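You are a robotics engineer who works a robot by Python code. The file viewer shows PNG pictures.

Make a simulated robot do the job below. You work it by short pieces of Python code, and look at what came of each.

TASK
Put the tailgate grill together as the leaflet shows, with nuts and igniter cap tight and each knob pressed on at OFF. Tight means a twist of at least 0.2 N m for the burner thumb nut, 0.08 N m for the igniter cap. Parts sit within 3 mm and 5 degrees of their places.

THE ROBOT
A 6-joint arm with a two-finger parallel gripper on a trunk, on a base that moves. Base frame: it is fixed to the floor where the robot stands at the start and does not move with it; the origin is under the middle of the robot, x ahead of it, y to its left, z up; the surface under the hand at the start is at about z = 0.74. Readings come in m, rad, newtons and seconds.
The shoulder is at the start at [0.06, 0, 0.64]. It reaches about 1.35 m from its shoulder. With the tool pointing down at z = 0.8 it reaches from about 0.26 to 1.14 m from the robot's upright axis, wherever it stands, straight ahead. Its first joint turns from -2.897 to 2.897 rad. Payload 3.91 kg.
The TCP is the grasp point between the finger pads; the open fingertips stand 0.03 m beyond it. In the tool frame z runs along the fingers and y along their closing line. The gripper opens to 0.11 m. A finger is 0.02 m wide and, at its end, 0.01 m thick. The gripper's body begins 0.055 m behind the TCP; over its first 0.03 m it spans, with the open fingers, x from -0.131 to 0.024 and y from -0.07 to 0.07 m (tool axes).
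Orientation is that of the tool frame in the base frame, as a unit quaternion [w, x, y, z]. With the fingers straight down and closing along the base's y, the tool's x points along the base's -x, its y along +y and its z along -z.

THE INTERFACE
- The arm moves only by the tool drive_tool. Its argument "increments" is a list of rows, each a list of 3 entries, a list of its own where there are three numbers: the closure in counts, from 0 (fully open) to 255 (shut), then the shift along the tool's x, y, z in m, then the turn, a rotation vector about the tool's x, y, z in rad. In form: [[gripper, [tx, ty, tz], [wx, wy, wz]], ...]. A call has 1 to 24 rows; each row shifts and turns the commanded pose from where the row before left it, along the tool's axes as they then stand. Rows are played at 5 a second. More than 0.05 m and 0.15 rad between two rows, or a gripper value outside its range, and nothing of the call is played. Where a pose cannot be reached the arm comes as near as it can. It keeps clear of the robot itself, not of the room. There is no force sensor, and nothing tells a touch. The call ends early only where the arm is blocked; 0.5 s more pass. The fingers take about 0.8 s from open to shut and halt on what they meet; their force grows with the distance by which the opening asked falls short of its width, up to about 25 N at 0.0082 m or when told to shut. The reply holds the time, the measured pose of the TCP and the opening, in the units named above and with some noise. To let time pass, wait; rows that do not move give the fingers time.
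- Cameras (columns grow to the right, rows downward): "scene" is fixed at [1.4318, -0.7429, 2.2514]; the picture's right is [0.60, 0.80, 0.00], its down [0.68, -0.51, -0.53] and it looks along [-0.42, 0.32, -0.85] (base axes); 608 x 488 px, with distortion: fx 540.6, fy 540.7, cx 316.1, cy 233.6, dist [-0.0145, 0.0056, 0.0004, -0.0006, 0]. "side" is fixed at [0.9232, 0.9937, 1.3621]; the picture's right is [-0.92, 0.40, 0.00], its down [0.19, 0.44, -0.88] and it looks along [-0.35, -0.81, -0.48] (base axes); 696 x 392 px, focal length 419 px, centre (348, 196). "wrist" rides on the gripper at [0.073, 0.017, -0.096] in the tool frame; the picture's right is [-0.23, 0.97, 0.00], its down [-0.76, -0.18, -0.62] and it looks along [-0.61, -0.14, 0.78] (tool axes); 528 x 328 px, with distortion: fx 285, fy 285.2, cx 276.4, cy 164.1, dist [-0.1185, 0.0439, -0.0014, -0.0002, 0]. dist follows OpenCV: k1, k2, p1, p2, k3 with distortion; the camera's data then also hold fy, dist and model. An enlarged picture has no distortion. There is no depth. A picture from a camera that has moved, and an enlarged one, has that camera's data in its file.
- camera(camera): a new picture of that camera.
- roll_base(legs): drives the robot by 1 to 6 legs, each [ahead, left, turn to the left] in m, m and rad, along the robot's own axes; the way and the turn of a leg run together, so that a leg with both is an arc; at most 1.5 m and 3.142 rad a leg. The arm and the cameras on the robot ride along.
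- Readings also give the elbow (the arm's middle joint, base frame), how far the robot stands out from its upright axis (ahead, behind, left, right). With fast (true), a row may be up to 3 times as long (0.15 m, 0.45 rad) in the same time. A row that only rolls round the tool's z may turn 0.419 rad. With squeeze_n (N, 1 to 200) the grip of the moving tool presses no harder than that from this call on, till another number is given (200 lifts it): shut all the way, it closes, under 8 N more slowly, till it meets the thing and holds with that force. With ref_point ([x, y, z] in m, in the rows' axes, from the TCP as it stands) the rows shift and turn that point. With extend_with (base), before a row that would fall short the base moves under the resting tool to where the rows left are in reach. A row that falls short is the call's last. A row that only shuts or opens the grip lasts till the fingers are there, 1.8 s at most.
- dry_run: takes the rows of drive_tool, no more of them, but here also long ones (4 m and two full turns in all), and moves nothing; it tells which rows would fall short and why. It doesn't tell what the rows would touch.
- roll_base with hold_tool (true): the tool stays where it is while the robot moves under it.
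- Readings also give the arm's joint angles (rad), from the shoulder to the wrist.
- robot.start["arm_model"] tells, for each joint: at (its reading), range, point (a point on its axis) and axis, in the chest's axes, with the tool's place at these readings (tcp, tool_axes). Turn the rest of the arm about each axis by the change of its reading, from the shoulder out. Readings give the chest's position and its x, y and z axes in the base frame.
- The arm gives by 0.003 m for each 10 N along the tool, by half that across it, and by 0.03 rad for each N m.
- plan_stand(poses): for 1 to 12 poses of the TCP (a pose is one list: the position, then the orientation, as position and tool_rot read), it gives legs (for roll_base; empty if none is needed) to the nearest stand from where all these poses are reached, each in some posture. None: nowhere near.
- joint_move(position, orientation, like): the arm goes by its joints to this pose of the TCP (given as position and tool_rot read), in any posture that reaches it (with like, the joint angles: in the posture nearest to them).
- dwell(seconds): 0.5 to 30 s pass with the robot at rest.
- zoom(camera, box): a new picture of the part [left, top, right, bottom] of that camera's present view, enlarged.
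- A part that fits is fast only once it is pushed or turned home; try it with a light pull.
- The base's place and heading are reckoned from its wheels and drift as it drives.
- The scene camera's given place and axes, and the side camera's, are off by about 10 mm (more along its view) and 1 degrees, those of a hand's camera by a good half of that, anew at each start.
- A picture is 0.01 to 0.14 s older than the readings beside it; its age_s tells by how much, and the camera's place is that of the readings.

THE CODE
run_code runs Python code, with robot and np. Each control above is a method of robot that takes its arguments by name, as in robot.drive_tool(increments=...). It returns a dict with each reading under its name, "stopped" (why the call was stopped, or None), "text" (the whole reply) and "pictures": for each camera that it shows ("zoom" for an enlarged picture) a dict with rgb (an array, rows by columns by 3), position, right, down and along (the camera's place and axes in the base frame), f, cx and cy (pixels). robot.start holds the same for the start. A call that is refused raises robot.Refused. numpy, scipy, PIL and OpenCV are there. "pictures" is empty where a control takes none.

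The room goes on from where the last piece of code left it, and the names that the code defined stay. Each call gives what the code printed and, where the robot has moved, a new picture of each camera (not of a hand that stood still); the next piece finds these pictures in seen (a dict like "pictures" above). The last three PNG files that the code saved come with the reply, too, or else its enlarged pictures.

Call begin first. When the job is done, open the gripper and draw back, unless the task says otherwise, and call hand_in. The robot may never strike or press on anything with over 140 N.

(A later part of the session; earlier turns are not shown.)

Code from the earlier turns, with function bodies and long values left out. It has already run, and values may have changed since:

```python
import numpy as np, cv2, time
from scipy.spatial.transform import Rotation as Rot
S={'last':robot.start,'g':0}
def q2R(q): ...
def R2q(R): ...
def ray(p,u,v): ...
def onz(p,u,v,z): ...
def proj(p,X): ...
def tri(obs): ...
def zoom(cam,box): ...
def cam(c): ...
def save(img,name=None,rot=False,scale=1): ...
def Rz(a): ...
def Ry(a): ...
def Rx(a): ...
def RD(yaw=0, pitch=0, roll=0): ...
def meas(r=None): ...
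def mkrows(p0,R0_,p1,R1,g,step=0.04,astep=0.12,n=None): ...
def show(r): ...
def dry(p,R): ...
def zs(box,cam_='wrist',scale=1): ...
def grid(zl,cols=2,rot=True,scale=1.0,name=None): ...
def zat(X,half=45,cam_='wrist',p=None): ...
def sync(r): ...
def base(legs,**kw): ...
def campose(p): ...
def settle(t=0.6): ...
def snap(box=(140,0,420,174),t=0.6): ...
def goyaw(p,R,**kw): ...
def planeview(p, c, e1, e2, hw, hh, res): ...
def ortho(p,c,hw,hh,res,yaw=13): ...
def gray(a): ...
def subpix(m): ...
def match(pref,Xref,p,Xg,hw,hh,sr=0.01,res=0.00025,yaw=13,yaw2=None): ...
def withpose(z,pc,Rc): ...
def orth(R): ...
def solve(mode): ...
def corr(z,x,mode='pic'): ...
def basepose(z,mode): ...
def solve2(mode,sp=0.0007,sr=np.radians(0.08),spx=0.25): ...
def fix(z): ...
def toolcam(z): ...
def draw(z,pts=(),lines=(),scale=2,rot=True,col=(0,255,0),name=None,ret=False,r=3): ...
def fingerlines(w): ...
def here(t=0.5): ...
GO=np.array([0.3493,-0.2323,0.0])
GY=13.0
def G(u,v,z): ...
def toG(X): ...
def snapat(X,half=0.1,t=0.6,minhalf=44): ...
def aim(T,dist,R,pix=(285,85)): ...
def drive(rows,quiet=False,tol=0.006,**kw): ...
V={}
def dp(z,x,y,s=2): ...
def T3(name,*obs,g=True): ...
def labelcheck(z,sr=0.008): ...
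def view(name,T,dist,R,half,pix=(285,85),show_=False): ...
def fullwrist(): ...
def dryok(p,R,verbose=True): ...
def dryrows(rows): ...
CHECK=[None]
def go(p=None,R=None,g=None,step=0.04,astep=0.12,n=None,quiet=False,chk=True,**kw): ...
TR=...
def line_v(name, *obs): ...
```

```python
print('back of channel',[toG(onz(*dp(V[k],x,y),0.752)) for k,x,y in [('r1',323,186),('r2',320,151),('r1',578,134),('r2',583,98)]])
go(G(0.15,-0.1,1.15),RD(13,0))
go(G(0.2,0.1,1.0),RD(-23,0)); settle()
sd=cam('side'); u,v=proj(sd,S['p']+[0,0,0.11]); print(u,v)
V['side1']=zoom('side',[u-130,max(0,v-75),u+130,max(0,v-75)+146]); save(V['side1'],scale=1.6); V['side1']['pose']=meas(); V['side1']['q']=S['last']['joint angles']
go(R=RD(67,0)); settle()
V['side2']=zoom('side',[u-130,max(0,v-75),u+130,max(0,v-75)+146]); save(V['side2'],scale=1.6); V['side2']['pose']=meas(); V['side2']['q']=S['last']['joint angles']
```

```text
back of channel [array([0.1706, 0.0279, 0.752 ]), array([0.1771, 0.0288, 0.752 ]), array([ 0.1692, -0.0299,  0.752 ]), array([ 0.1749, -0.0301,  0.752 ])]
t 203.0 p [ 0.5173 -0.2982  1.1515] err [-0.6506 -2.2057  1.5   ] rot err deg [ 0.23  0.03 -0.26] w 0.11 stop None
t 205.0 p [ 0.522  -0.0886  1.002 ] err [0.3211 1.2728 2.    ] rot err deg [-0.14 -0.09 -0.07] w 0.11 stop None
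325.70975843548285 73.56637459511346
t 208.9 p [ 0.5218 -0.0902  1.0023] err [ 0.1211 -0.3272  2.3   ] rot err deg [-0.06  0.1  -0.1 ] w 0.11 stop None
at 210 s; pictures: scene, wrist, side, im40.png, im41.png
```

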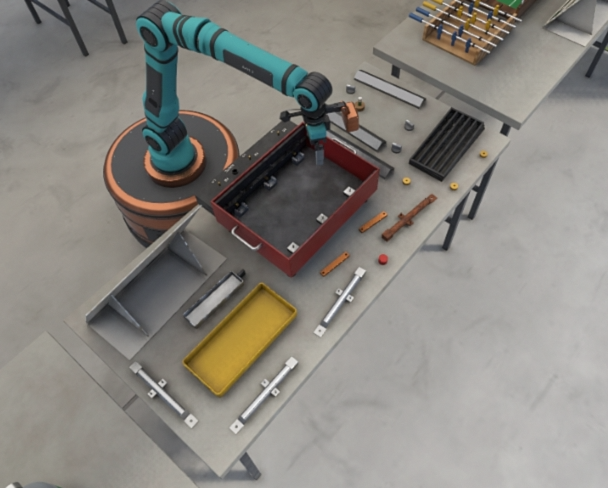

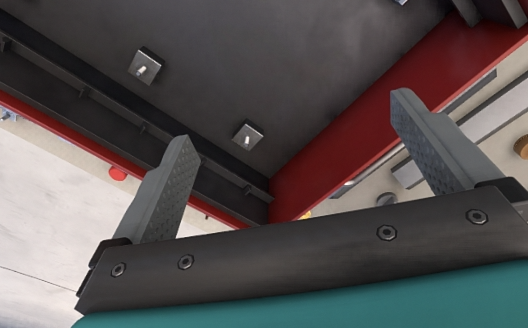

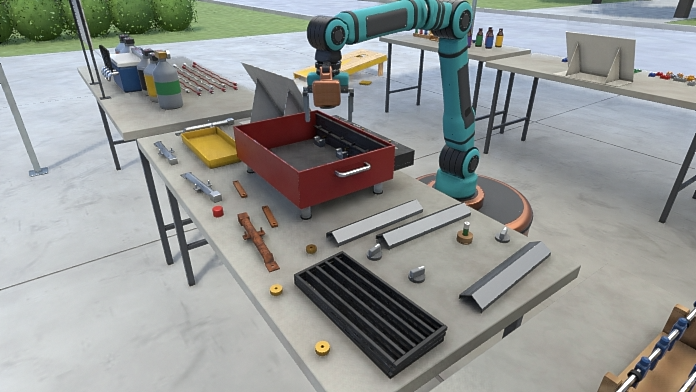

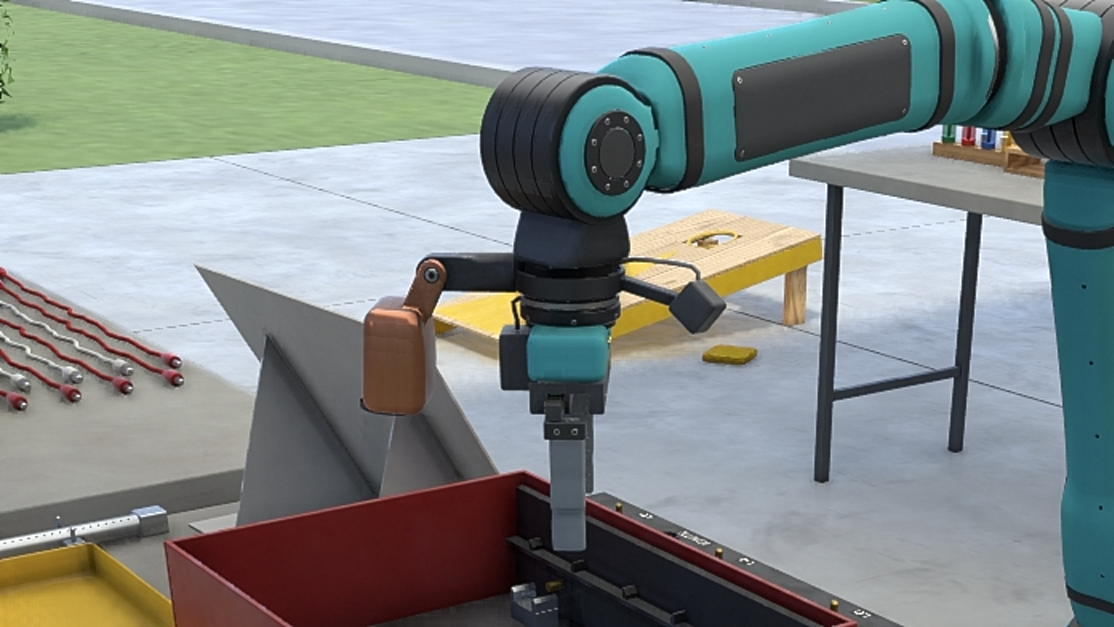

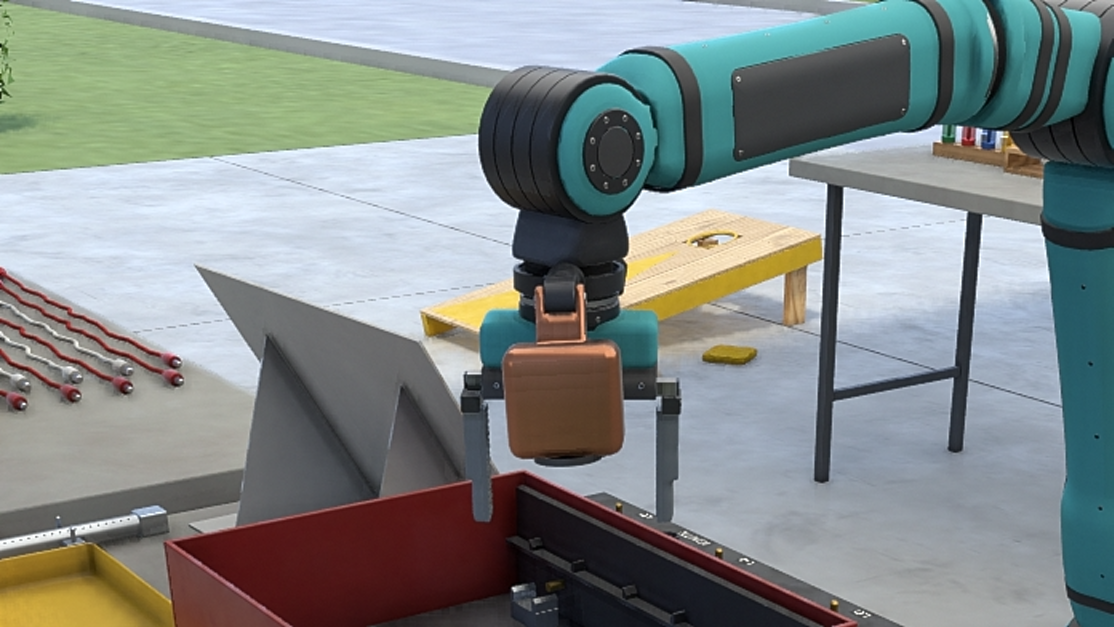

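```python
from scipy.spatial import cKDTree
def boxpts(x0,x1,y0,y1,z0,z1,d=0.005):
    xs=np.linspace(x0,x1,max(2,int(abs(x1-x0)/d)+2));ys=np.linspace(y0,y1,max(2,int(abs(y1-y0)/d)+2));zs=np.linspace(z0,z1,max(2,int(abs(z1-z0)/d)+2))
    P=[]
    for a in (x0,x1): P.append(np.stack(np.meshgrid([a],ys,zs),-1).reshape(-1,3))
    for a in (y0,y1): P.append(np.stack(np.meshgrid(xs,[a],zs),-1).reshape(-1,3))
    for a in (z0,z1): P.append(np.stack(np.meshgrid(xs,ys,[a]),-1).reshape(-1,3))
    return np.vstack(P)
ENV={}
ENV['table']=boxpts(-0.075,0.64,-0.82,0.74,0.71,0.742,0.007)
ENV['walls']=np.vstack([boxpts(0.044,0.048,-0.217,0.217,0.785,0.898,0.004),boxpts(0.366,0.370,-0.217,0.217,0.785,0.898,0.004),boxpts(0.044,0.37,0.213,0.217,0.785,0.898,0.004),boxpts(0.044,0.37,-0.217,-0.213,0.785,0.898,0.004)])
ENV['ledges']=np.vstack([boxpts(0.048,0.0575,-0.213,0.213,0.84,0.885,0.004),boxpts(0.0575,0.068,-0.213,0.213,0.84,0.855,0.004),boxpts(0.356,0.366,-0.213,0.213,0.84,0.885,0.004),boxpts(0.3455,0.356,-0.213,0.213,0.84,0.855,0.004)])
ENV['floor']=boxpts(0.044,0.37,-0.217,0.217,0.785,0.7955,0.005)
ENV['panel']=boxpts(-0.038,0.044,-0.217,0.217,0.80,0.8655,0.004)
ENV['stems']=np.vstack([boxpts(-.003,.003,v-.003,v+.003,0.865,0.892,0.003) for v in (-0.14,0,0.14)]+[boxpts(-.012,.012,-0.082,-0.058,0.865,0.88,0.003)])
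ENV['handles']=np.vstack([boxpts(0.15,0.262,s*0.217,s*0.257,0.86,0.878) for s in (1,-1)])
ENV['studs']=np.vstack([np.vstack([boxpts(0.2975,0.3262,v-.014,v+.014,0.7955,0.8105,0.004),boxpts(0.309,0.315,v-.003,v+.003,0.81,0.827,0.003),boxpts(0.075,0.0965,v-.02,v+.02,0.7955,0.8225,0.004)]) for v in (-0.14,0,0.14)])
a=np.linspace(0,1,70)[:,None]; b=np.linspace(0,1,90)
pl=np.array([[-0.046,-0.278,0.742]])*(1-a)+np.array([[0.122,-0.278,1.012]])*a
pl=np.vstack([pl+t*np.array([-0.016,-0.425,0]) for t in b])
gs=[]
for v0,du in ((-0.365,-0.003),(-0.62,-0.013)):
    for s in np.linspace(0,1,30):
        for t in np.linspace(0,1,40):
            A=np.array([-0.046+du,v0,0.742]);B=np.array([0.145+du,v0,0.742]);C=np.array([0.085+du,v0,0.95])
            gs.append((A*(1-t)+B*t)*(1-s)+C*s)
ENV['leaflet']=np.vstack([pl,np.array(gs)])
ENV['yellow']=np.vstack([boxpts(0.295,0.305,-0.65,-0.275,0.742,0.774),boxpts(0.44,0.46,-0.65,-0.275,0.742,0.774),boxpts(0.295,0.46,-0.285,-0.275,0.742,0.774),boxpts(0.295,0.46,-0.655,-0.635,0.742,0.774)])
TREE={}
def buildenv():
    TREE.clear()
    for k,P in ENV.items(): TREE[k]=cKDTree(P)
buildenv()
def cylpts(r,z0,z1,d=0.008):
    th=np.linspace(0,2*np.pi,int(2*np.pi*r/d)+1); zs=np.linspace(z0,z1,int(abs(z1-z0)/d)+2)
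    return np.array([[r*np.cos(t),r*np.sin(t),z] for t in th for z in zs])
HAND={'body':np.vstack([boxpts(-.027,.027,-.062,.062,-.11,-.055),boxpts(-.046,0,-.03,.03,-.11,-.06),cylpts(0.04,-0.16,-0.11)]),
 'orange':np.vstack([boxpts(-.135,-.085,-.037,.037,-.125,-.053),boxpts(-.105,0,-.016,.016,-.155,-.125)]),
 'cam':np.vstack([boxpts(.062,.107,-.01,.04,-.14,-.095),boxpts(.03,.09,0,.03,-.155,-.115)])}
def fingerpts(w):
    return np.vstack([np.vstack([boxpts(-.01,.01,s*w/2,s*(w/2+.01),.008,.03,0.004),boxpts(-.01,.01,s*w/2,s*(w/2+.014),-.05,.008,0.005),boxpts(-.013,.013,s*w/2,s*(w/2+.018),-.075,-.045)]) for s in (1,-1)])
def g2w(g): return 0.1101-0.1097*g/255
def w2g(w): return int(round(np.clip((0.1101-w)/0.1097*255,0,255)))
def armaxis(p,R,sh):
    W=p-R[:,2]*0.205; d=W-sh; rr=np.hypot(d[0],d[1]); e=np.array([d[0]/rr,d[1]/rr,0]); D=np.linalg.norm(d)
    L1,L2=0.595,0.549
    if D>L1+L2: D=L1+L2-1e-4
    al=np.arccos(np.clip((L1**2+D*D-L2**2)/(2*L1*D),-1,1))+np.arctan2(d[2],rr)
    E=sh+L1*(np.cos(al)*e+np.sin(al)*np.array([0,0,1]))
    f=E-W; be=np.arctan2(f[2],-f@e)+np.radians(4.8)
    fd=-np.cos(be)*e+np.sin(be)*np.array([0,0,1])
    return W,fd,E
def clearance(p,R,w,sh=None,skip=()):
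    sh=np.array(S['last']['chest position']) if sh is None else sh
    W,fd,E=armaxis(p,R,sh)
    parts={k:(toG(p+P@R.T),0) for k,P in HAND.items()}
    parts['fingers']=(toG(p+fingerpts(w)@R.T),0)
    parts['wrist']=(toG(W[None]),0.066)
    parts['fore']=(toG(W+np.linspace(0,0.5,51)[:,None]*fd),0.052)
    parts['upper']=(toG(sh+np.linspace(0,1,40)[:,None]*(E-sh)),0.07)
    out=[]
    for a,(P,r) in parts.items():
        for k,t in TREE.items():
            if k in skip or (a,k) in skip: continue
            d=t.query(P,distance_upper_bound=0.06+r)[0].min()-r
            if np.isfinite(d): out.append((round(float(d),4),a,k))
    return sorted(out)
tc=np.mean([toG(x) for x in TR],0); ta=(toG(TR[1])+toG(TR[2])-toG(TR[0])-toG(TR[3]))/2; tyaw=np.degrees(np.arctan2(ta[1],ta[0])); ta/=np.linalg.norm(ta)
print(tc,tyaw)
for bu,bv in [(-0.38,0.2),(-0.36,0.35),(-0.3,0.45)]:
  for pit in (20,30,35):
    for s in (0.1,0.125,0.14):
        R=RD(GY+tyaw,pit); tip=G(*(tc+ta*(0.1-s))[:2],0.746+0.01*np.sin(np.radians(pit)))
        p=tip-R[:,2]*0.03
        print(bu,bv,pit,s,clearance(p,R,0.075,sh=G(bu,bv,0.64),skip=[('fingers','table')])[:3])
```

```text
[ 0.2228 -0.4082  0.7637] -91.9771524942006
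-0.38 0.2 20 0.1 [(-0.0201, 'fore', 'leaflet'), (0.0013, 'cam', 'handles'), (0.0202, 'fingers', 'yellow')]
-0.38 0.2 20 0.125 [(-0.004, 'fore', 'leaflet'), (0.0002, 'cam', 'handles'), (0.0075, 'cam', 'walls')]
-0.38 0.2 20 0.14 [(0.0004, 'cam', 'handles'), (0.0005, 'cam', 'walls'), (0.0061, 'fore', 'leaflet')]
-0.38 0.2 30 0.1 [(0.0004, 'cam', 'handles'), (0.0049, 'fore', 'leaflet'), (0.0133, 'cam', 'walls')]
-0.38 0.2 30 0.125 [(0.0005, 'cam', 'walls'), (0.0006, 'cam', 'handles'), (0.0064, 'body', 'handles')]
-0.38 0.2 30 0.14 [(-0.0001, 'wrist', 'walls'), (0.0005, 'body', 'handles'), (0.0007, 'cam', 'walls')]
-0.38 0.2 35 0.1 [(0.0007, 'cam', 'handles'), (0.0023, 'wrist', 'handles'), (0.006, 'cam', 'walls')]
-0.38 0.2 35 0.125 [(-0.01, 'wrist', 'walls'), (0.0002, 'wrist', 'handles'), (0.0004, 'cam', 'walls')]
-0.38 0.2 35 0.14 [(-0.0169, 'wrist', 'walls'), (-0.0029, 'fore', 'walls'), (0.0002, 'cam', 'handles')]
-0.36 0.35 20 0.1 [(-0.0059, 'fore', 'leaflet'), (0.0013, 'cam', 'handles'), (0.0202, 'fingers', 'yellow')]
-0.36 0.35 20 0.125 [(0.0002, 'cam', 'handles'), (0.0075, 'cam', 'walls'), (0.0096, 'fore', 'leaflet')]
-0.36 0.35 20 0.14 [(0.0004, 'cam', 'handles'), (0.0005, 'cam', 'walls'), (0.0188, 'fingers', 'yellow')]
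-0.36 0.35 30 0.1 [(0.0004, 'cam', 'handles'), (0.0133, 'cam', 'walls'), (0.0176, 'wrist', 'handles')]
-0.36 0.35 30 0.125 [(0.0005, 'cam', 'walls'), (0.0006, 'cam', 'handles'), (0.0064, 'body', 'handles')]
-0.36 0.35 30 0.14 [(-0.0001, 'wrist', 'walls'), (0.0005, 'body', 'handles'), (0.0007, 'cam', 'walls')]
-0.36 0.35 35 0.1 [(0.0007, 'cam', 'handles'), (0.0023, 'wrist', 'handles'), (0.006, 'cam', 'walls')]
-0.36 0.35 35 0.125 [(-0.01, 'wrist', 'walls'), (0.0002, 'wrist', 'handles'), (0.0004, 'cam', 'walls')]
-0.36 0.35 35 0.14 [(-0.0169, 'wrist', 'walls'), (-0.0029, 'fore', 'walls'), (0.0002, 'cam', 'handles')]
-0.3 0.45 20 0.1 [(0.0013, 'cam', 'handles'), (0.0072, 'fore', 'leaflet'), (0.0202, 'fingers', 'yellow')]
-0.3 0.45 20 0.125 [(0.0002, 'cam', 'handles'), (0.0075, 'cam', 'walls'), (0.0193, 'fingers', 'yellow')]
-0.3 0.45 20 0.14 [(0.0004, 'cam', 'handles'), (0.0005, 'cam', 'walls'), (0.0188, 'fingers', 'yellow')]
-0.3 0.45 30 0.1 [(0.0004, 'cam', 'handles'), (0.0133, 'cam', 'walls'), (0.0176, 'wrist', 'handles')]
-0.3 0.45 30 0.125 [(0.0005, 'cam', 'walls'), (0.0006, 'cam', 'handles'), (0.0064, 'body', 'handles')]
-0.3 0.45 30 0.14 [(-0.0001, 'wrist', 'walls'), (0.0005, 'body', 'handles'), (0.0007, 'cam', 'walls')]
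-0.3 0.45 35 0.1 [(0.0007, 'cam', 'handles'), (0.0023, 'wrist', 'handles'), (0.006, 'cam', 'walls')]
-0.3 0.45 35 0.125 [(-0.01, 'wrist', 'walls'), (0.0002, 'wrist', 'handles'), (0.0004, 'cam', 'walls')]
-0.3 0.45 35 0.14 [(-0.0169, 'wrist', 'walls'), (-0.0029, 'fore', 'walls'), (0.0002, 'cam', 'handles')]
at 210 s; pictures: none, as the robot has not moved
```

```python
go(G(0.15,-0.05,1.1),RD(0,0))
view('k1',G(0.14,-0.28,0.97),0.3,RD(-77,0),0.1,pix=(285,110),show_=True)
go(G(0.1,-0.2,1.15),RD(-30,0))
view('k2',G(0.14,-0.28,0.97),0.32,RD(13,0),0.1,pix=(285,110),show_=True)
```

```text
t 212.1 p [ 0.505  -0.2479  1.1032] err [-1.7031 -0.6242  3.2   ] rot err deg [ 0.34  0.11 -0.34] w 0.11 stop None
t 217.6 p [ 0.4902 -0.4041  1.1505] err [-1.5272  0.5789  0.5   ] rot err deg [-0.08  0.14 -0.13] w 0.11 stop None
at 221 s; pictures: scene, wrist, side, im42.png, im43.png
```

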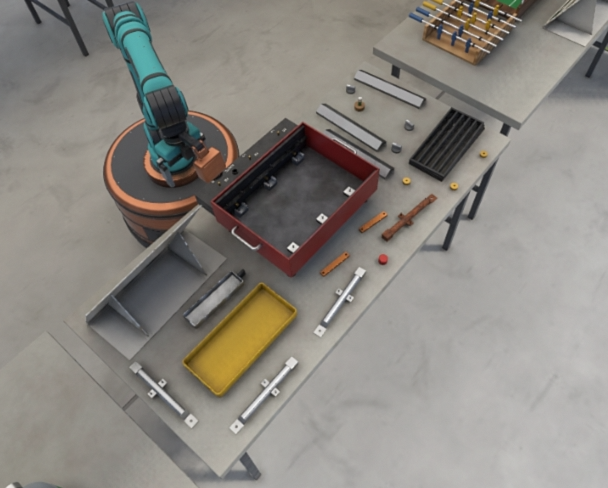

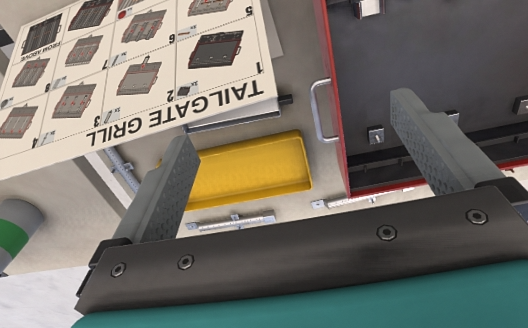

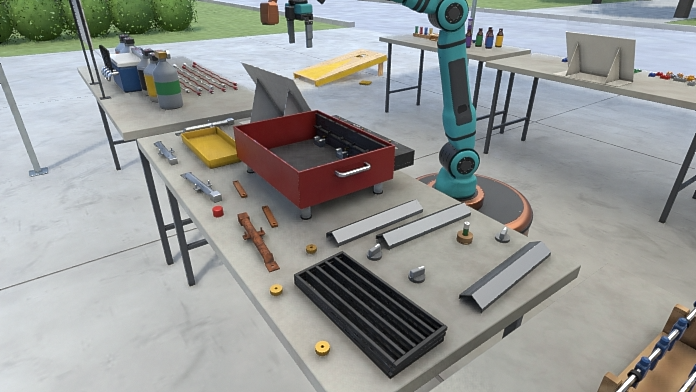

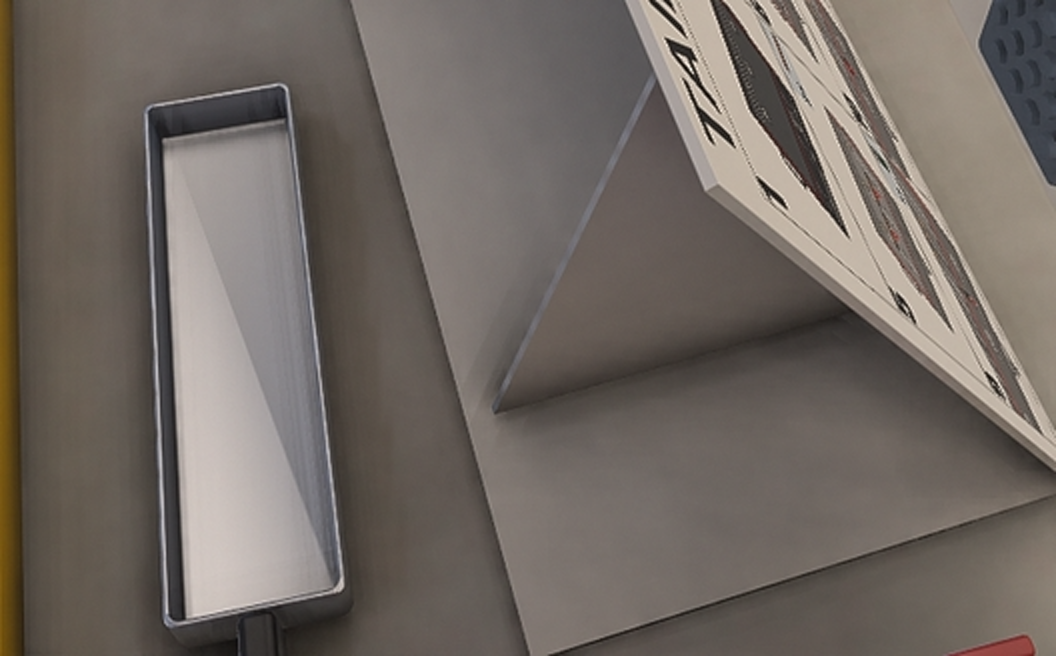

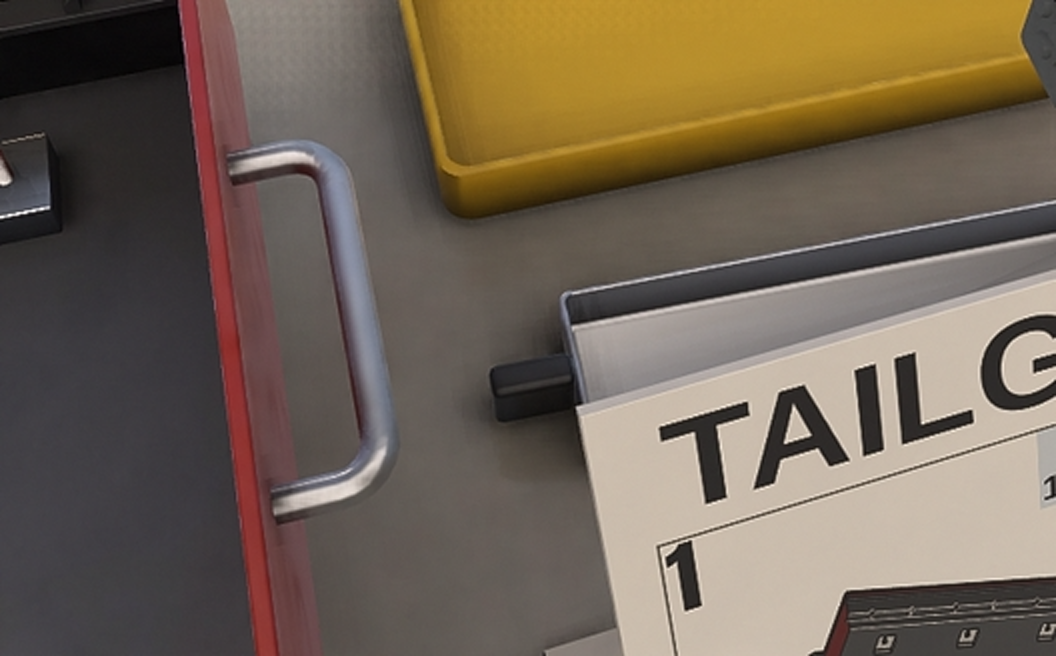

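```python
LC=T3('leaflet corner',('k1',718,186),('k2',581,413),('t2w',764,349))
print('far corner',toG(onz(*dp(V['lw'],858,263),LC[2])))
TR=[T3('++',('t1',356,402),('t2',491,449),('k1',165,625),('k2',562,294)),T3('+-',('t1',932,281),('t2',421,25),('k1',144,107)),T3('--',('t1',996,445),('t2',538,6),('k1',287,83)),T3('-+',('t1',376,589),('t2',638,419),('k1',344,587))]
T3('handle end',('t1',275,510),('t2',582,512),('k2',492,379))
T3('handle root',('k2',230,168),('k2',230,168),('t2',520,656))
print([toG(onz(*dp(V['k2'],x,y),0.87)) for x,y in [(230,168),(275,503),(352,200),(397,440)]])
```

```text
leaflet corner [ 0.1037 -0.2828  1.0035] res mm [0.4 0.3 0.6]
far corner [ 0.1288 -0.7031  1.0035]
++ [ 0.2536 -0.3109  0.7624] res mm [1.1 0.9 0.7 0.8]
+- [ 0.247  -0.5084  0.7635] res mm [1.  0.7 0.4]
-- [ 0.192  -0.505   0.7656] res mm [0.8 0.5 0.3]
-+ [ 0.1985 -0.3088  0.7641] res mm [0.7 0.6 0.6]
handle end [ 0.2271 -0.2814  0.7636] res mm [0.3 0.2 0.1]
handle root [ 0.2576 -0.2196  0.8701] res mm [2. 2. 4.]
[array([ 0.2568, -0.2178,  0.87  ]), array([ 0.1572, -0.2181,  0.87  ]), array([ 0.2382, -0.2495,  0.87  ]), array([ 0.1662, -0.2498,  0.87  ])]
at 221 s; pictures: none, as the robot has not moved
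```

```python
a=np.linspace(0,1,70)[:,None]; b=np.linspace(0,1,90)
pl=np.array([[-0.046,-0.292,0.742]])*(1-a)+np.array([[0.106,-0.283,1.0035]])*a
pl=np.vstack([pl+t*np.array([0.025,-0.42,0]) for t in b])
gs=[]
for v0,du in ((-0.366,0.0),(-0.62,0.016)):
    for s in np.linspace(0,1,30):
        for t in np.linspace(0,1,40):
            A=np.array([-0.04+du,v0-0.01,0.742]);B=np.array([0.139+du,v0,0.742]);C=np.array([0.078+du,v0-0.003,0.95])
            gs.append((A*(1-t)+B*t)*(1-s)+C*s)
ENV['leaflet']=np.vstack([pl,np.array(gs)])
ENV['handles']=np.vstack([boxpts(0.152,0.262,s*0.217,s*0.25,0.865,0.875) for s in (1,-1)])
buildenv()
tc=np.mean([toG(x) for x in TR],0); ta=(toG(TR[1])+toG(TR[2])-toG(TR[0])-toG(TR[3]))/2; tyaw=np.degrees(np.arctan2(ta[1],ta[0])); ta/=np.linalg.norm(ta); print(tc,tyaw)
res=[]
for bu,bv in [(-0.22,0.1),(-0.22,0.3),(-0.22,0.45),(-0.38,-0.0)]:
  for flip in (0,1):
    for pit in (-15,-8,0,8,15,22):
      for rol in (0,8,14):
        for s in (0.06,0.08,0.1,0.12,0.14):
            R=RD(GY+tyaw+180*flip,pit,rol*(1 if flip else -1)*(-1))
            zt=(R[:,2]@Rz(GY))
            if zt[0]>0.02: R=RD(GY+tyaw+180*flip,pit,-rol*(1 if flip else -1)*(-1))
            tip=G(*(tc+ta*(0.1-s))[:2],0.746+0.01*abs(np.sin(np.radians(pit)))+0.035*np.sin(np.radians(rol)))
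            p=tip-R[:,2]*0.03
            c=clearance(p,R,0.07,sh=G(bu,bv,0.64),skip=[('fingers','table'),('fingers','yellow')])
            res.append((c[0][0],bu,bv,flip,pit,rol,s,c[:3]))
for rol in (0,8,14):
    for r in sorted([r for r in res if r[5]==rol],reverse=True)[:6]: print(r)
    print()
```

```text
[ 0.2228 -0.4083  0.7639] -91.89574906001084
(0.0153, -0.22, 0.45, 0, 22, 0, 0.08, [(0.0153, 'cam', 'handles'), (0.0237, 'fore', 'leaflet'), (0.0261, 'upper', 'panel')])
(0.0153, -0.22, 0.3, 0, 22, 0, 0.08, [(0.0153, 'cam', 'handles'), (0.0158, 'fore', 'leaflet'), (0.0409, 'upper', 'table')])
(0.0147, -0.22, 0.45, 0, 22, 0, 0.06, [(0.0147, 'fore', 'leaflet'), (0.0176, 'upper', 'panel'), (0.0248, 'upper', 'table')])
(0.0132, -0.22, 0.45, 0, 15, 0, 0.1, [(0.0132, 'cam', 'handles'), (0.0209, 'fore', 'leaflet'), (0.0241, 'upper', 'panel')])
(0.0132, -0.22, 0.3, 0, 15, 0, 0.1, [(0.0132, 'cam', 'handles'), (0.0149, 'fore', 'leaflet'), (0.0408, 'upper', 'table')])
(0.0124, -0.22, 0.45, 0, 15, 0, 0.08, [(0.0124, 'fore', 'leaflet'), (0.0155, 'upper', 'panel'), (0.0243, 'upper', 'table')])

(0.03, -0.22, 0.3, 0, 22, 8, 0.06, [(0.03, 'upper', 'panel'), (0.0311, 'fore', 'leaflet'), (0.0346, 'upper', 'table')])
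(0.0297, -0.22, 0.3, 0, 15, 8, 0.08, [(0.0297, 'upper', 'panel'), (0.0309, 'fore', 'leaflet'), (0.0344, 'cam', 'handles')])
(0.0289, -0.22, 0.3, 0, 8, 8, 0.1, [(0.0289, 'upper', 'panel'), (0.0297, 'fore', 'leaflet'), (0.0331, 'cam', 'handles')])
(0.0262, -0.22, 0.3, 0, 0, 8, 0.12, [(0.0262, 'fore', 'leaflet'), (0.0268, 'upper', 'panel'), (0.0317, 'cam', 'handles')])
(0.0252, -0.22, 0.1, 0, 8, 8, 0.1, [(0.0252, 'fore', 'leaflet'), (0.0331, 'cam', 'handles'), (0.0493, 'body', 'yellow')])
(0.0252, -0.22, 0.1, 0, 0, 8, 0.12, [(0.0252, 'fore', 'leaflet'), (0.0317, 'cam', 'handles'), (0.0443, 'fingers', 'leaflet')])

(0.0358, -0.22, 0.1, 0, 15, 14, 0.08, [(0.0358, 'cam', 'handles'), (0.0366, 'fore', 'leaflet'), (0.0413, 'body', 'yellow')])
(0.0357, -0.22, 0.1, 0, 8, 14, 0.08, [(0.0357, 'fore', 'leaflet'), (0.045, 'body', 'yellow'), (0.0452, 'upper', 'table')])
(0.0355, -0.22, 0.1, 0, 0, 14, 0.1, [(0.0355, 'fore', 'leaflet'), (0.0445, 'upper', 'table'), (0.0479, 'body', 'yellow')])
(0.0347, -0.22, 0.1, 1, -8, 14, 0.06, [(0.0347, 'fore', 'leaflet'), (0.0364, 'orange', 'yellow'), (0.0438, 'upper', 'table')])
(0.0347, -0.22, 0.1, 0, 8, 14, 0.06, [(0.0347, 'fore', 'leaflet'), (0.0438, 'upper', 'table'), (0.045, 'body', 'yellow')])
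(0.0346, -0.22, 0.1, 0, 22, 14, 0.06, [(0.0346, 'fore', 'leaflet'), (0.0368, 'body', 'yellow'), (0.0376, 'cam', 'handles')])
at 221 s; pictures: none, as the robot has not moved
```

```python
def localize(n=2,sr=0.02,update=True,yawv=None):
    global GO,GY
    As=[];Bs=[];ys=[]
    for i in range(n):
        R=RD(GY+[0,-25,25][i%3],-10); go(aim(G(0,-0.06,0.865),0.27,R),R,quiet=True)
        z=snapat(G(0,-0.06,0.865),0.125); A,B,y=labelcheck(z,sr); As.append(A);Bs.append(B);ys.append(y)
    A=np.vstack(As);B=np.vstack(Bs)
    if update:
        GY=float(np.mean(ys)); o=(B-A@Rz(GY).T).mean(0); GO=np.array([o[0],o[1],0]); print('GO',GO,'GY',GY)
def base_to(u,v,order='side'):
    # put the shoulder at G(u,v), heading kept
    r=S['last']; sh=np.array(r['chest position']); d=(G(u,v,0)-sh)[:2]; h=r['robot x, y, heading'][2]
    dl=Rz(-np.degrees(h))[:2,:2]@d
    return base([[float(dl[0]),float(dl[1]),0.0]])
go(G(0.0,-0.25,1.15),RD(13,0))
base([[0,0.35,0],[0.21,0,0]])
S['p'],S['R']=here()
go(G(0.1,0,1.1),RD(13,0))
localize()
print(toG(S['last']['chest position']))
```

```text
t 222.1 p [ 0.4057 -0.4755  1.1515] err [0.1622 0.3925 1.5   ] rot err deg [ 0.21  0.14 -0.14] w 0.11 stop None
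clock: 225.6
position: [0.6109, -0.1186, 1.152]
tool_rot: [0.0, -0.114, 0.994, 0.001]
gripper_width: 0.11
joint angles: [0.234, -0.005, 0.0, 1.428, 0.002, 1.719, -0.45]
elbow: [0.0861, -0.0005, 1.2333]
robot x, y, heading: [-0.0132, 0.0062, 0.014]
stands out: [0.761, 0.305, 0.305, 0.305]
chest position: [0.0451, 0.0092, 0.6382]
chest axes: [[0.9999, 0.0121, -0.0024], [-0.0121, 0.9999, 0.0004], [0.0024, -0.0004, 1.0]]
t 227.7 p [ 0.4447 -0.2094  1.101 ] err [-2.037   0.4049  1.    ] rot err deg [0.23 0.03 0.09] w 0.11 stop None
n 7 shift in G mm [1.27 1.1  0.  ] yaw 13.24 scale 1.001
n 7 shift in G mm [1.17 1.05 0.  ] yaw 13.21 scale 0.9986
GO [ 0.3501 -0.231   0.    ] GY 13.221085731318077
[-0.2424  0.3036  0.6383]
at 232 s; pictures: scene, wrist, side, 315_zoom.png, 319_zoom.png
```

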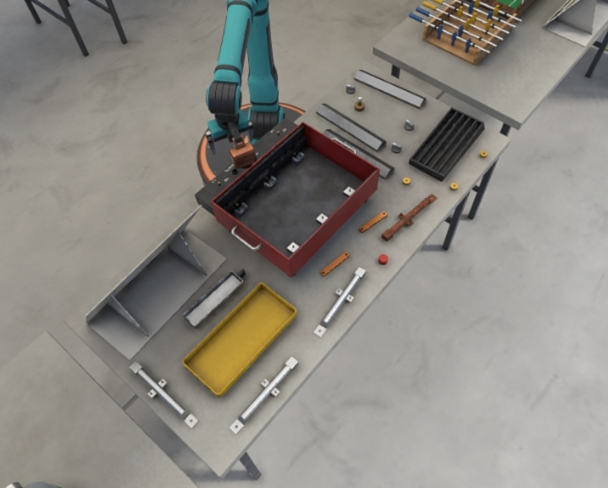

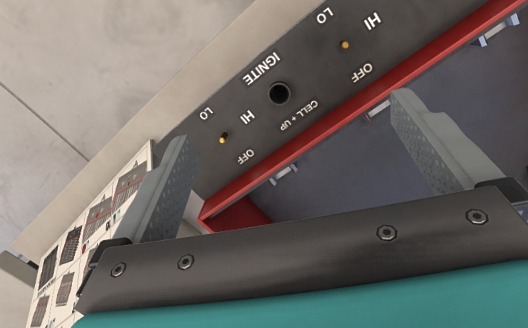

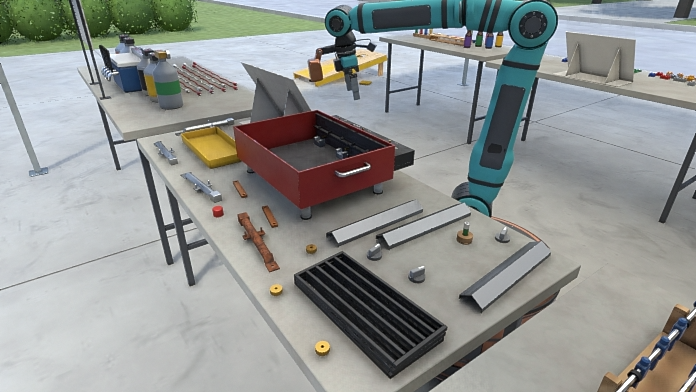

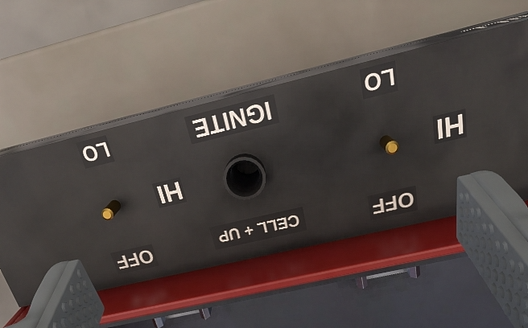

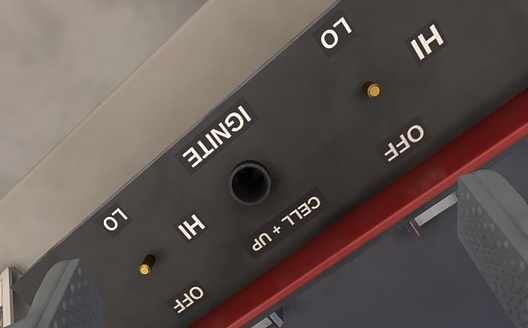

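```python
SKIP=[]; MINC=[0.008]; HELD=[None]
def check(p,R,g,verbose=False):
    p0,R0_=S['p'],S['R']; rv=Rot.from_matrix(R0_.T@R).as_rotvec()
    n=max(1,int(np.ceil(max(np.linalg.norm(p-p0)/0.012,np.linalg.norm(rv)/0.08))))
    w=max(g2w(g),S['last']['gripper_width']) if g<S['g'] else S['last']['gripper_width']
    worst=(1,)
    for i in range(1,n+1):
        pi=p0+(p-p0)*i/n; Ri=R0_@Rot.from_rotvec(rv*i/n).as_matrix()
        c=clearance(pi,Ri,w,skip=SKIP)
        if HELD[0] is not None:
            P=toG(pi+HELD[0]@Ri.T)
            for k,t in TREE.items():
                if ('held',k) in SKIP or k in SKIP: continue
                d=t.query(P,distance_upper_bound=0.06)[0].min()
                if np.isfinite(d): c.append((round(float(d),4),'held',k))
            c.sort()
        if c and c[0][0]<worst[0]: worst=c[0]+(round(i/n,2),)
    S['worst']=worst
    if worst[0]<MINC[0]: print('CLEARANCE',worst); raise RuntimeError('too close')
    if verbose or worst[0]<0.02: print('  clr',worst)
CHECK[0]=check
def RG(yaw=0,pit=0,rol=0): return RD(GY+yaw,pit,rol)
pit,rol,s=12,7,0.097
Rt=RG(tyaw,pit,rol)
if (Rt[:,2]@Rz(GY))[0]>0: Rt=RG(tyaw,pit,-rol)
print(Rt[:,2]@Rz(GY))
tipT=G(*(tc+ta*(0.1-s))[:2],0.7455+0.01*np.sin(np.radians(pit))+0.045*np.sin(np.radians(rol)))
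pT=tipT-Rt[:,2]*0.03
print(toG(tipT),clearance(pT,Rt,0.075)[:6])
go(G(0.2,-0.15,1.08),RG(-50))
go([pT[0],pT[1],1.05],Rt,g=w2g(0.075))
go(pT+[0,0,0.07])
def trayl(c,yaw,z0=0.7435,fr=G):
    M=Rz(yaw); f=lambda x,y,z: fr(*(np.array([c[0],c[1],z0])+M@np.array([x,y,z])))
    return [[f(-.1,-.0277,.02),f(.1,-.0277,.02),f(.1,.0277,.02),f(-.1,.0277,.02),f(-.1,-.0277,.02)],[f(-.1,-.006,.02),f(-.128,-.006,.02),f(-.128,.006,.02),f(-.1,.006,.02)]]
settle(); z=fullwrist(); draw(z,lines=trayl(tc,tyaw))
```

```text
[-0.1286 -0.2022 -0.9709]
[ 0.2227 -0.4113  0.7531] [(0.0045, 'fingers', 'table'), (0.0169, 'fingers', 'yellow'), (0.0259, 'cam', 'handles'), (0.0273, 'fore', 'leaflet'), (0.0454, 'upper', 'panel'), (0.0486, 'body', 'yellow')]
t 233.9 p [ 0.5776 -0.3321  1.0803] err [-1.4576 -0.8105  0.3   ] rot err deg [ 0.14  0.07 -0.05] w 0.11 stop None
t 236.0 p [ 0.6624 -0.5752  1.051 ] err [-0.8738 -1.5095  1.    ] rot err deg [0.1  0.1  0.02] w 0.0751 stop None
t 237.5 p [ 0.6624 -0.5741  0.8532] err [-0.8738 -0.4095  1.0111] rot err deg [0.08 0.28 0.09] w 0.0751 stop None
at 238 s; pictures: scene, wrist, side, im44.png
```

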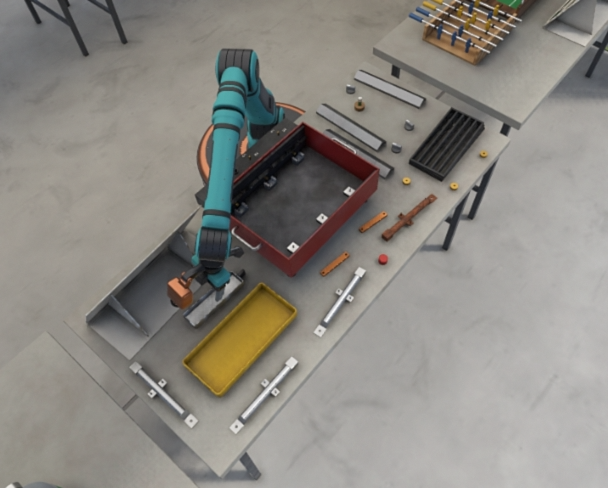

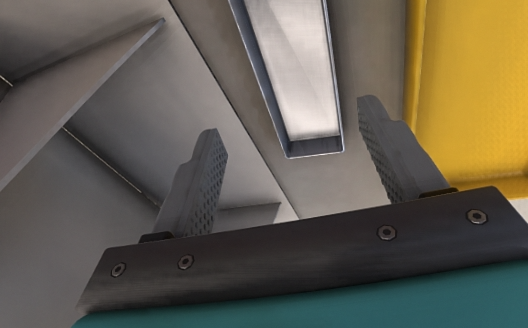

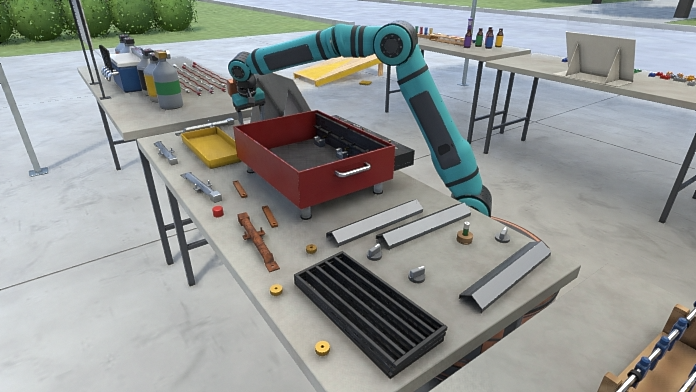

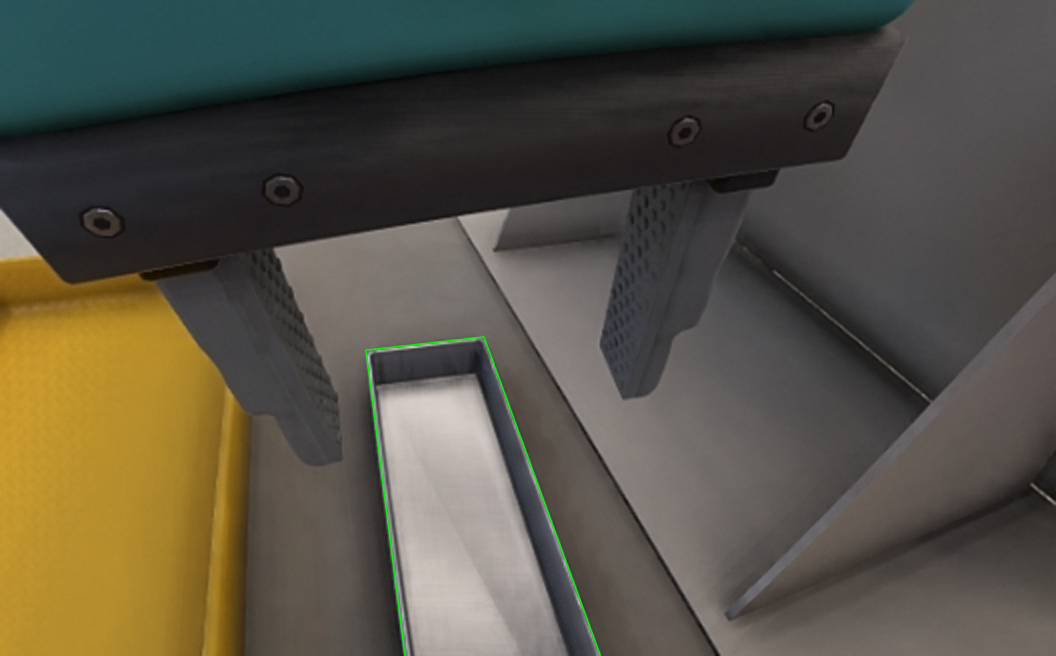

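```python
print('elbow model',armaxis(*meas(),np.array(S['last']['chest position']))[2],S['last']['elbow'])
SKIP[:]=[('fingers','table')]
go(pT+[0,0,0.03],step=0.015)
go(pT,step=0.008)
p,R=here(); print(toG(p+R[:,2]*0.03))
save(zoom('scene',[150,190,290,330]),scale=1.5)
go(g=255,squeeze_n=15); settle(0.8); show(S['last'])
z=fullwrist(); draw(z,lines=trayl(tc,tyaw))
```

```text
elbow model [ 0.2688 -0.1796  1.1586] [0.2661, -0.1747, 1.1622]
t 239.5 p [ 0.6626 -0.5739  0.8125] err [-0.6738 -0.2095  0.3111] rot err deg [0.08 0.28 0.09] w 0.0751 stop None
  clr (0.0169, 'fingers', 'yellow', 1.0)
t 240.8 p [ 0.6624 -0.5744  0.7823] err [-0.8738 -0.7095  0.1111] rot err deg [0.08 0.28 0.09] w 0.0751 stop None
[ 0.2213 -0.4125  0.7524]
  clr (0.0169, 'fingers', 'yellow', 1.0)
t 242.5 p [ 0.6628 -0.5741  0.7827] err [-0.4738 -0.4095  0.5111] rot err deg [0.11 0.12 0.18] w 0.0568 stop None
t 243.3 p [ 0.6627 -0.5743  0.7827] err [-0.5738 -0.6095  0.5111] rot err deg [ 0.12 -0.04  0.2 ] w 0.0568 stop None
at 243 s; pictures: scene, wrist, side, im45.png, im46.png
```

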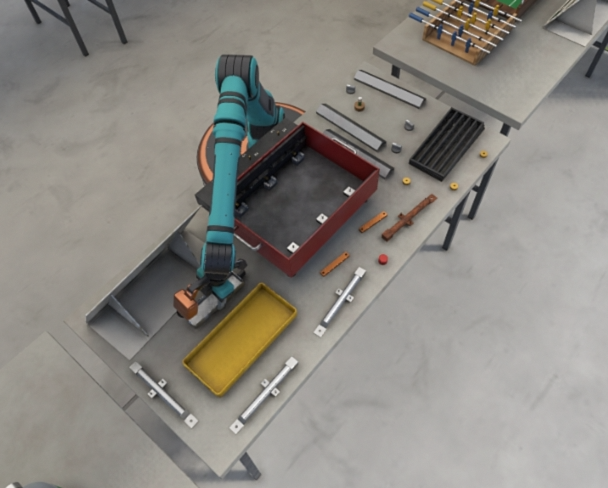

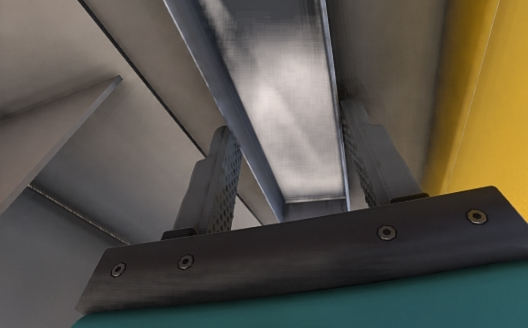

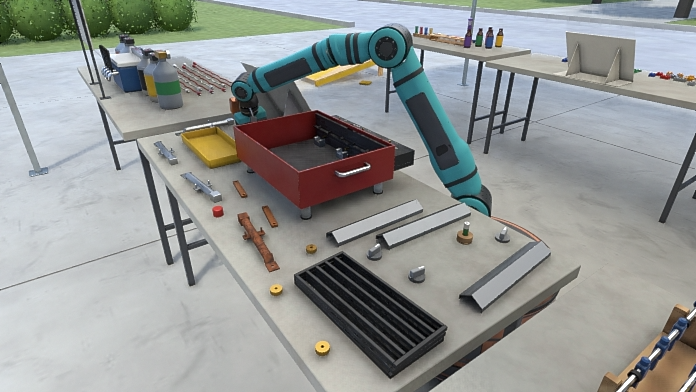

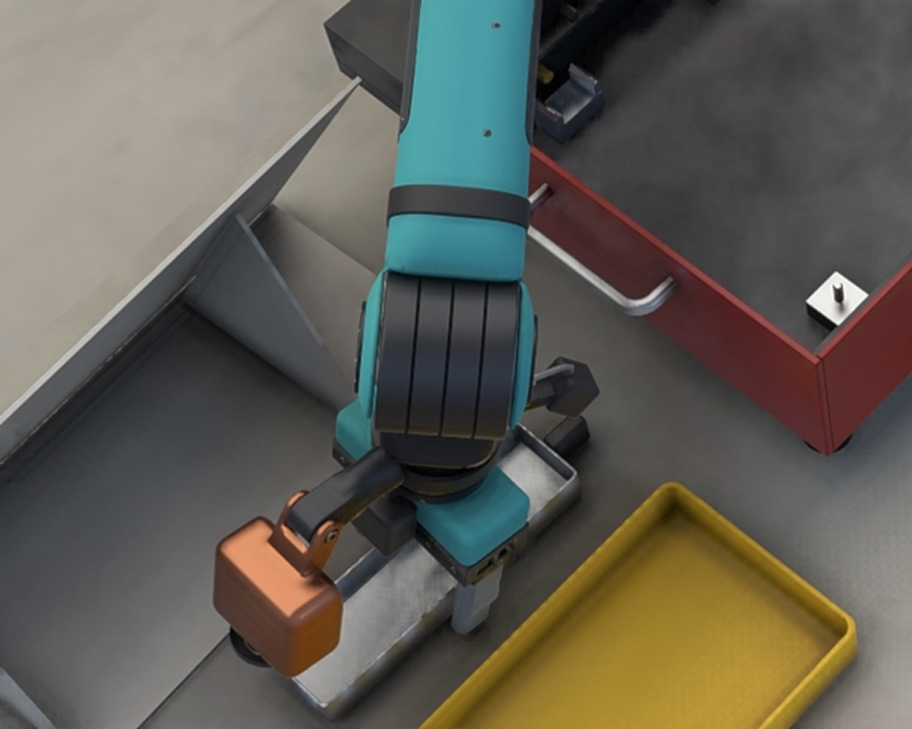

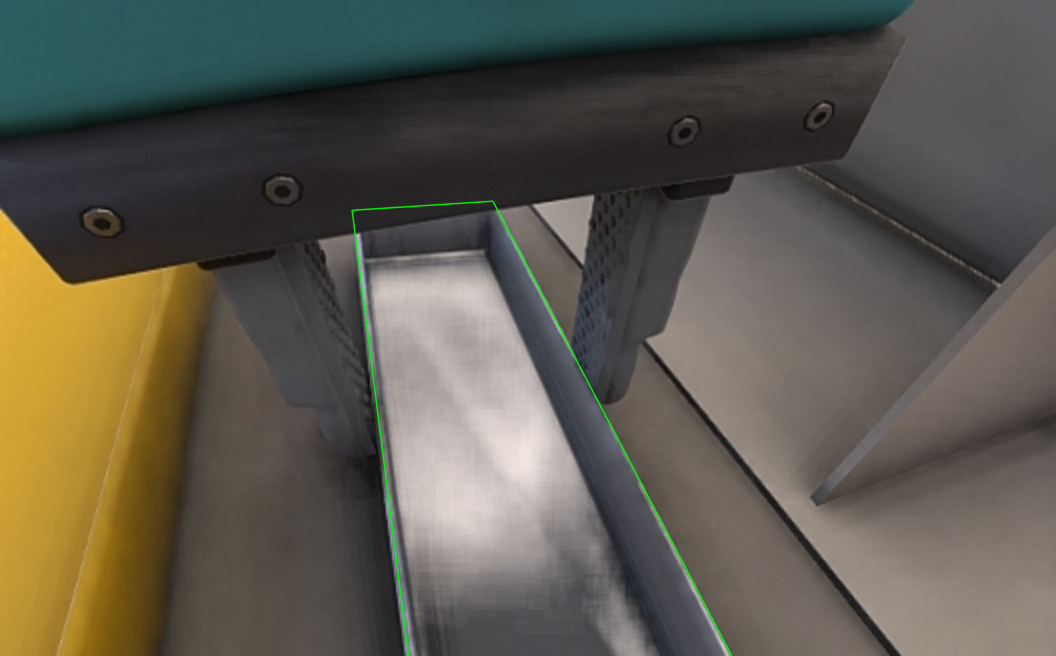

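```python
pg,Rg=here()
trayP=np.vstack([boxpts(-.1,.1,-.028,.028,0,.02),boxpts(-.128,-.1,-.006,.006,0,.02)])
def holdpose(c,yaw,z0,pg,Rg):
    Ro=Rz(GY+yaw); po=G(c[0],c[1],z0); return Rg.T@(po-pg),Rg.T@Ro
ht,hR=holdpose(tc,tyaw,0.7435,pg,Rg); HELD[0]=ht+trayP@hR.T
SKIP[:]=[('fingers','table'),('held','table')]
go(S['p']+[0,0,0.015],step=0.005)
go(S['p']+[0,0,0.04],step=0.015)
def heldl(z,L,ht,hR): return [[z['TP']+z['TR']@(ht+hR@np.array(x)) for x in l] for l in L]
TL=trayl([0,0],0,0,fr=lambda *a:np.array(a))
settle(); z=fullwrist(); draw(z,lines=heldl(z,TL,ht,hR))
for cv,cu,yw in [(-0.08,0.207,-90),(-0.1,0.207,-90),(-0.09,0.22,-80)]:
    ax=Rz(yw)[:,0]; c=np.array([cu,cv,0])
    Ro=Rz(GY+yw); R=Ro@hR.T; p=G(cu,cv,0.797)-R@ht
    print(cv,'put',clearance(p,R,0.07,skip=[('fingers','floor')])[:3])
    for pit in (35,40):
        R=RG(yw,pit); tip=G(*(c-ax*0.111)[:2],0.7955+0.009); p=tip-R[:,2]*0.03
        print('  regrip',pit,clearance(p,R,0.03,sh=G(-0.69,0,0.64),skip=[('fingers','floor')])[:3])
```

```text
t 244.8 p [ 0.6621 -0.5752  0.7962] err [-1.1738 -1.5095 -0.9889] rot err deg [0.03 0.03 0.19] w 0.0568 stop None
t 246.2 p [ 0.6626 -0.5741  0.8372] err [-0.6738 -0.4095  0.0111] rot err deg [0.03 0.03 0.19] w 0.0568 stop None
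-0.08 put [(0.0186, 'orange', 'walls'), (0.0398, 'orange', 'handles'), (0.0555, 'fingers', 'studs')]
  regrip 35 [(0.0006, 'cam', 'walls'), (0.005, 'cam', 'handles'), (0.0437, 'wrist', 'walls')]
  regrip 40 [(0.0006, 'cam', 'walls'), (0.0011, 'cam', 'handles'), (0.0259, 'wrist', 'walls')]
-0.1 put [(0.0113, 'orange', 'walls'), (0.0346, 'orange', 'handles'), (0.0452, 'fingers', 'studs')]
  regrip 35 [(0.0168, 'cam', 'walls'), (0.0221, 'cam', 'handles'), (0.0501, 'cam', 'floor')]
  regrip 40 [(0.0108, 'cam', 'walls'), (0.0148, 'cam', 'handles'), (0.0344, 'wrist', 'walls')]
-0.09 put [(0.0183, 'orange', 'walls'), (0.0411, 'orange', 'handles'), (0.0432, 'fingers', 'studs')]
  regrip 35 [(0.0045, 'cam', 'walls'), (0.0113, 'cam', 'handles'), (0.05, 'cam', 'floor')]
  regrip 40 [(0.0013, 'cam', 'walls'), (0.0035, 'cam', 'handles'), (0.0315, 'wrist', 'walls')]
at 247 s; pictures: scene, wrist, side, im47.png
```

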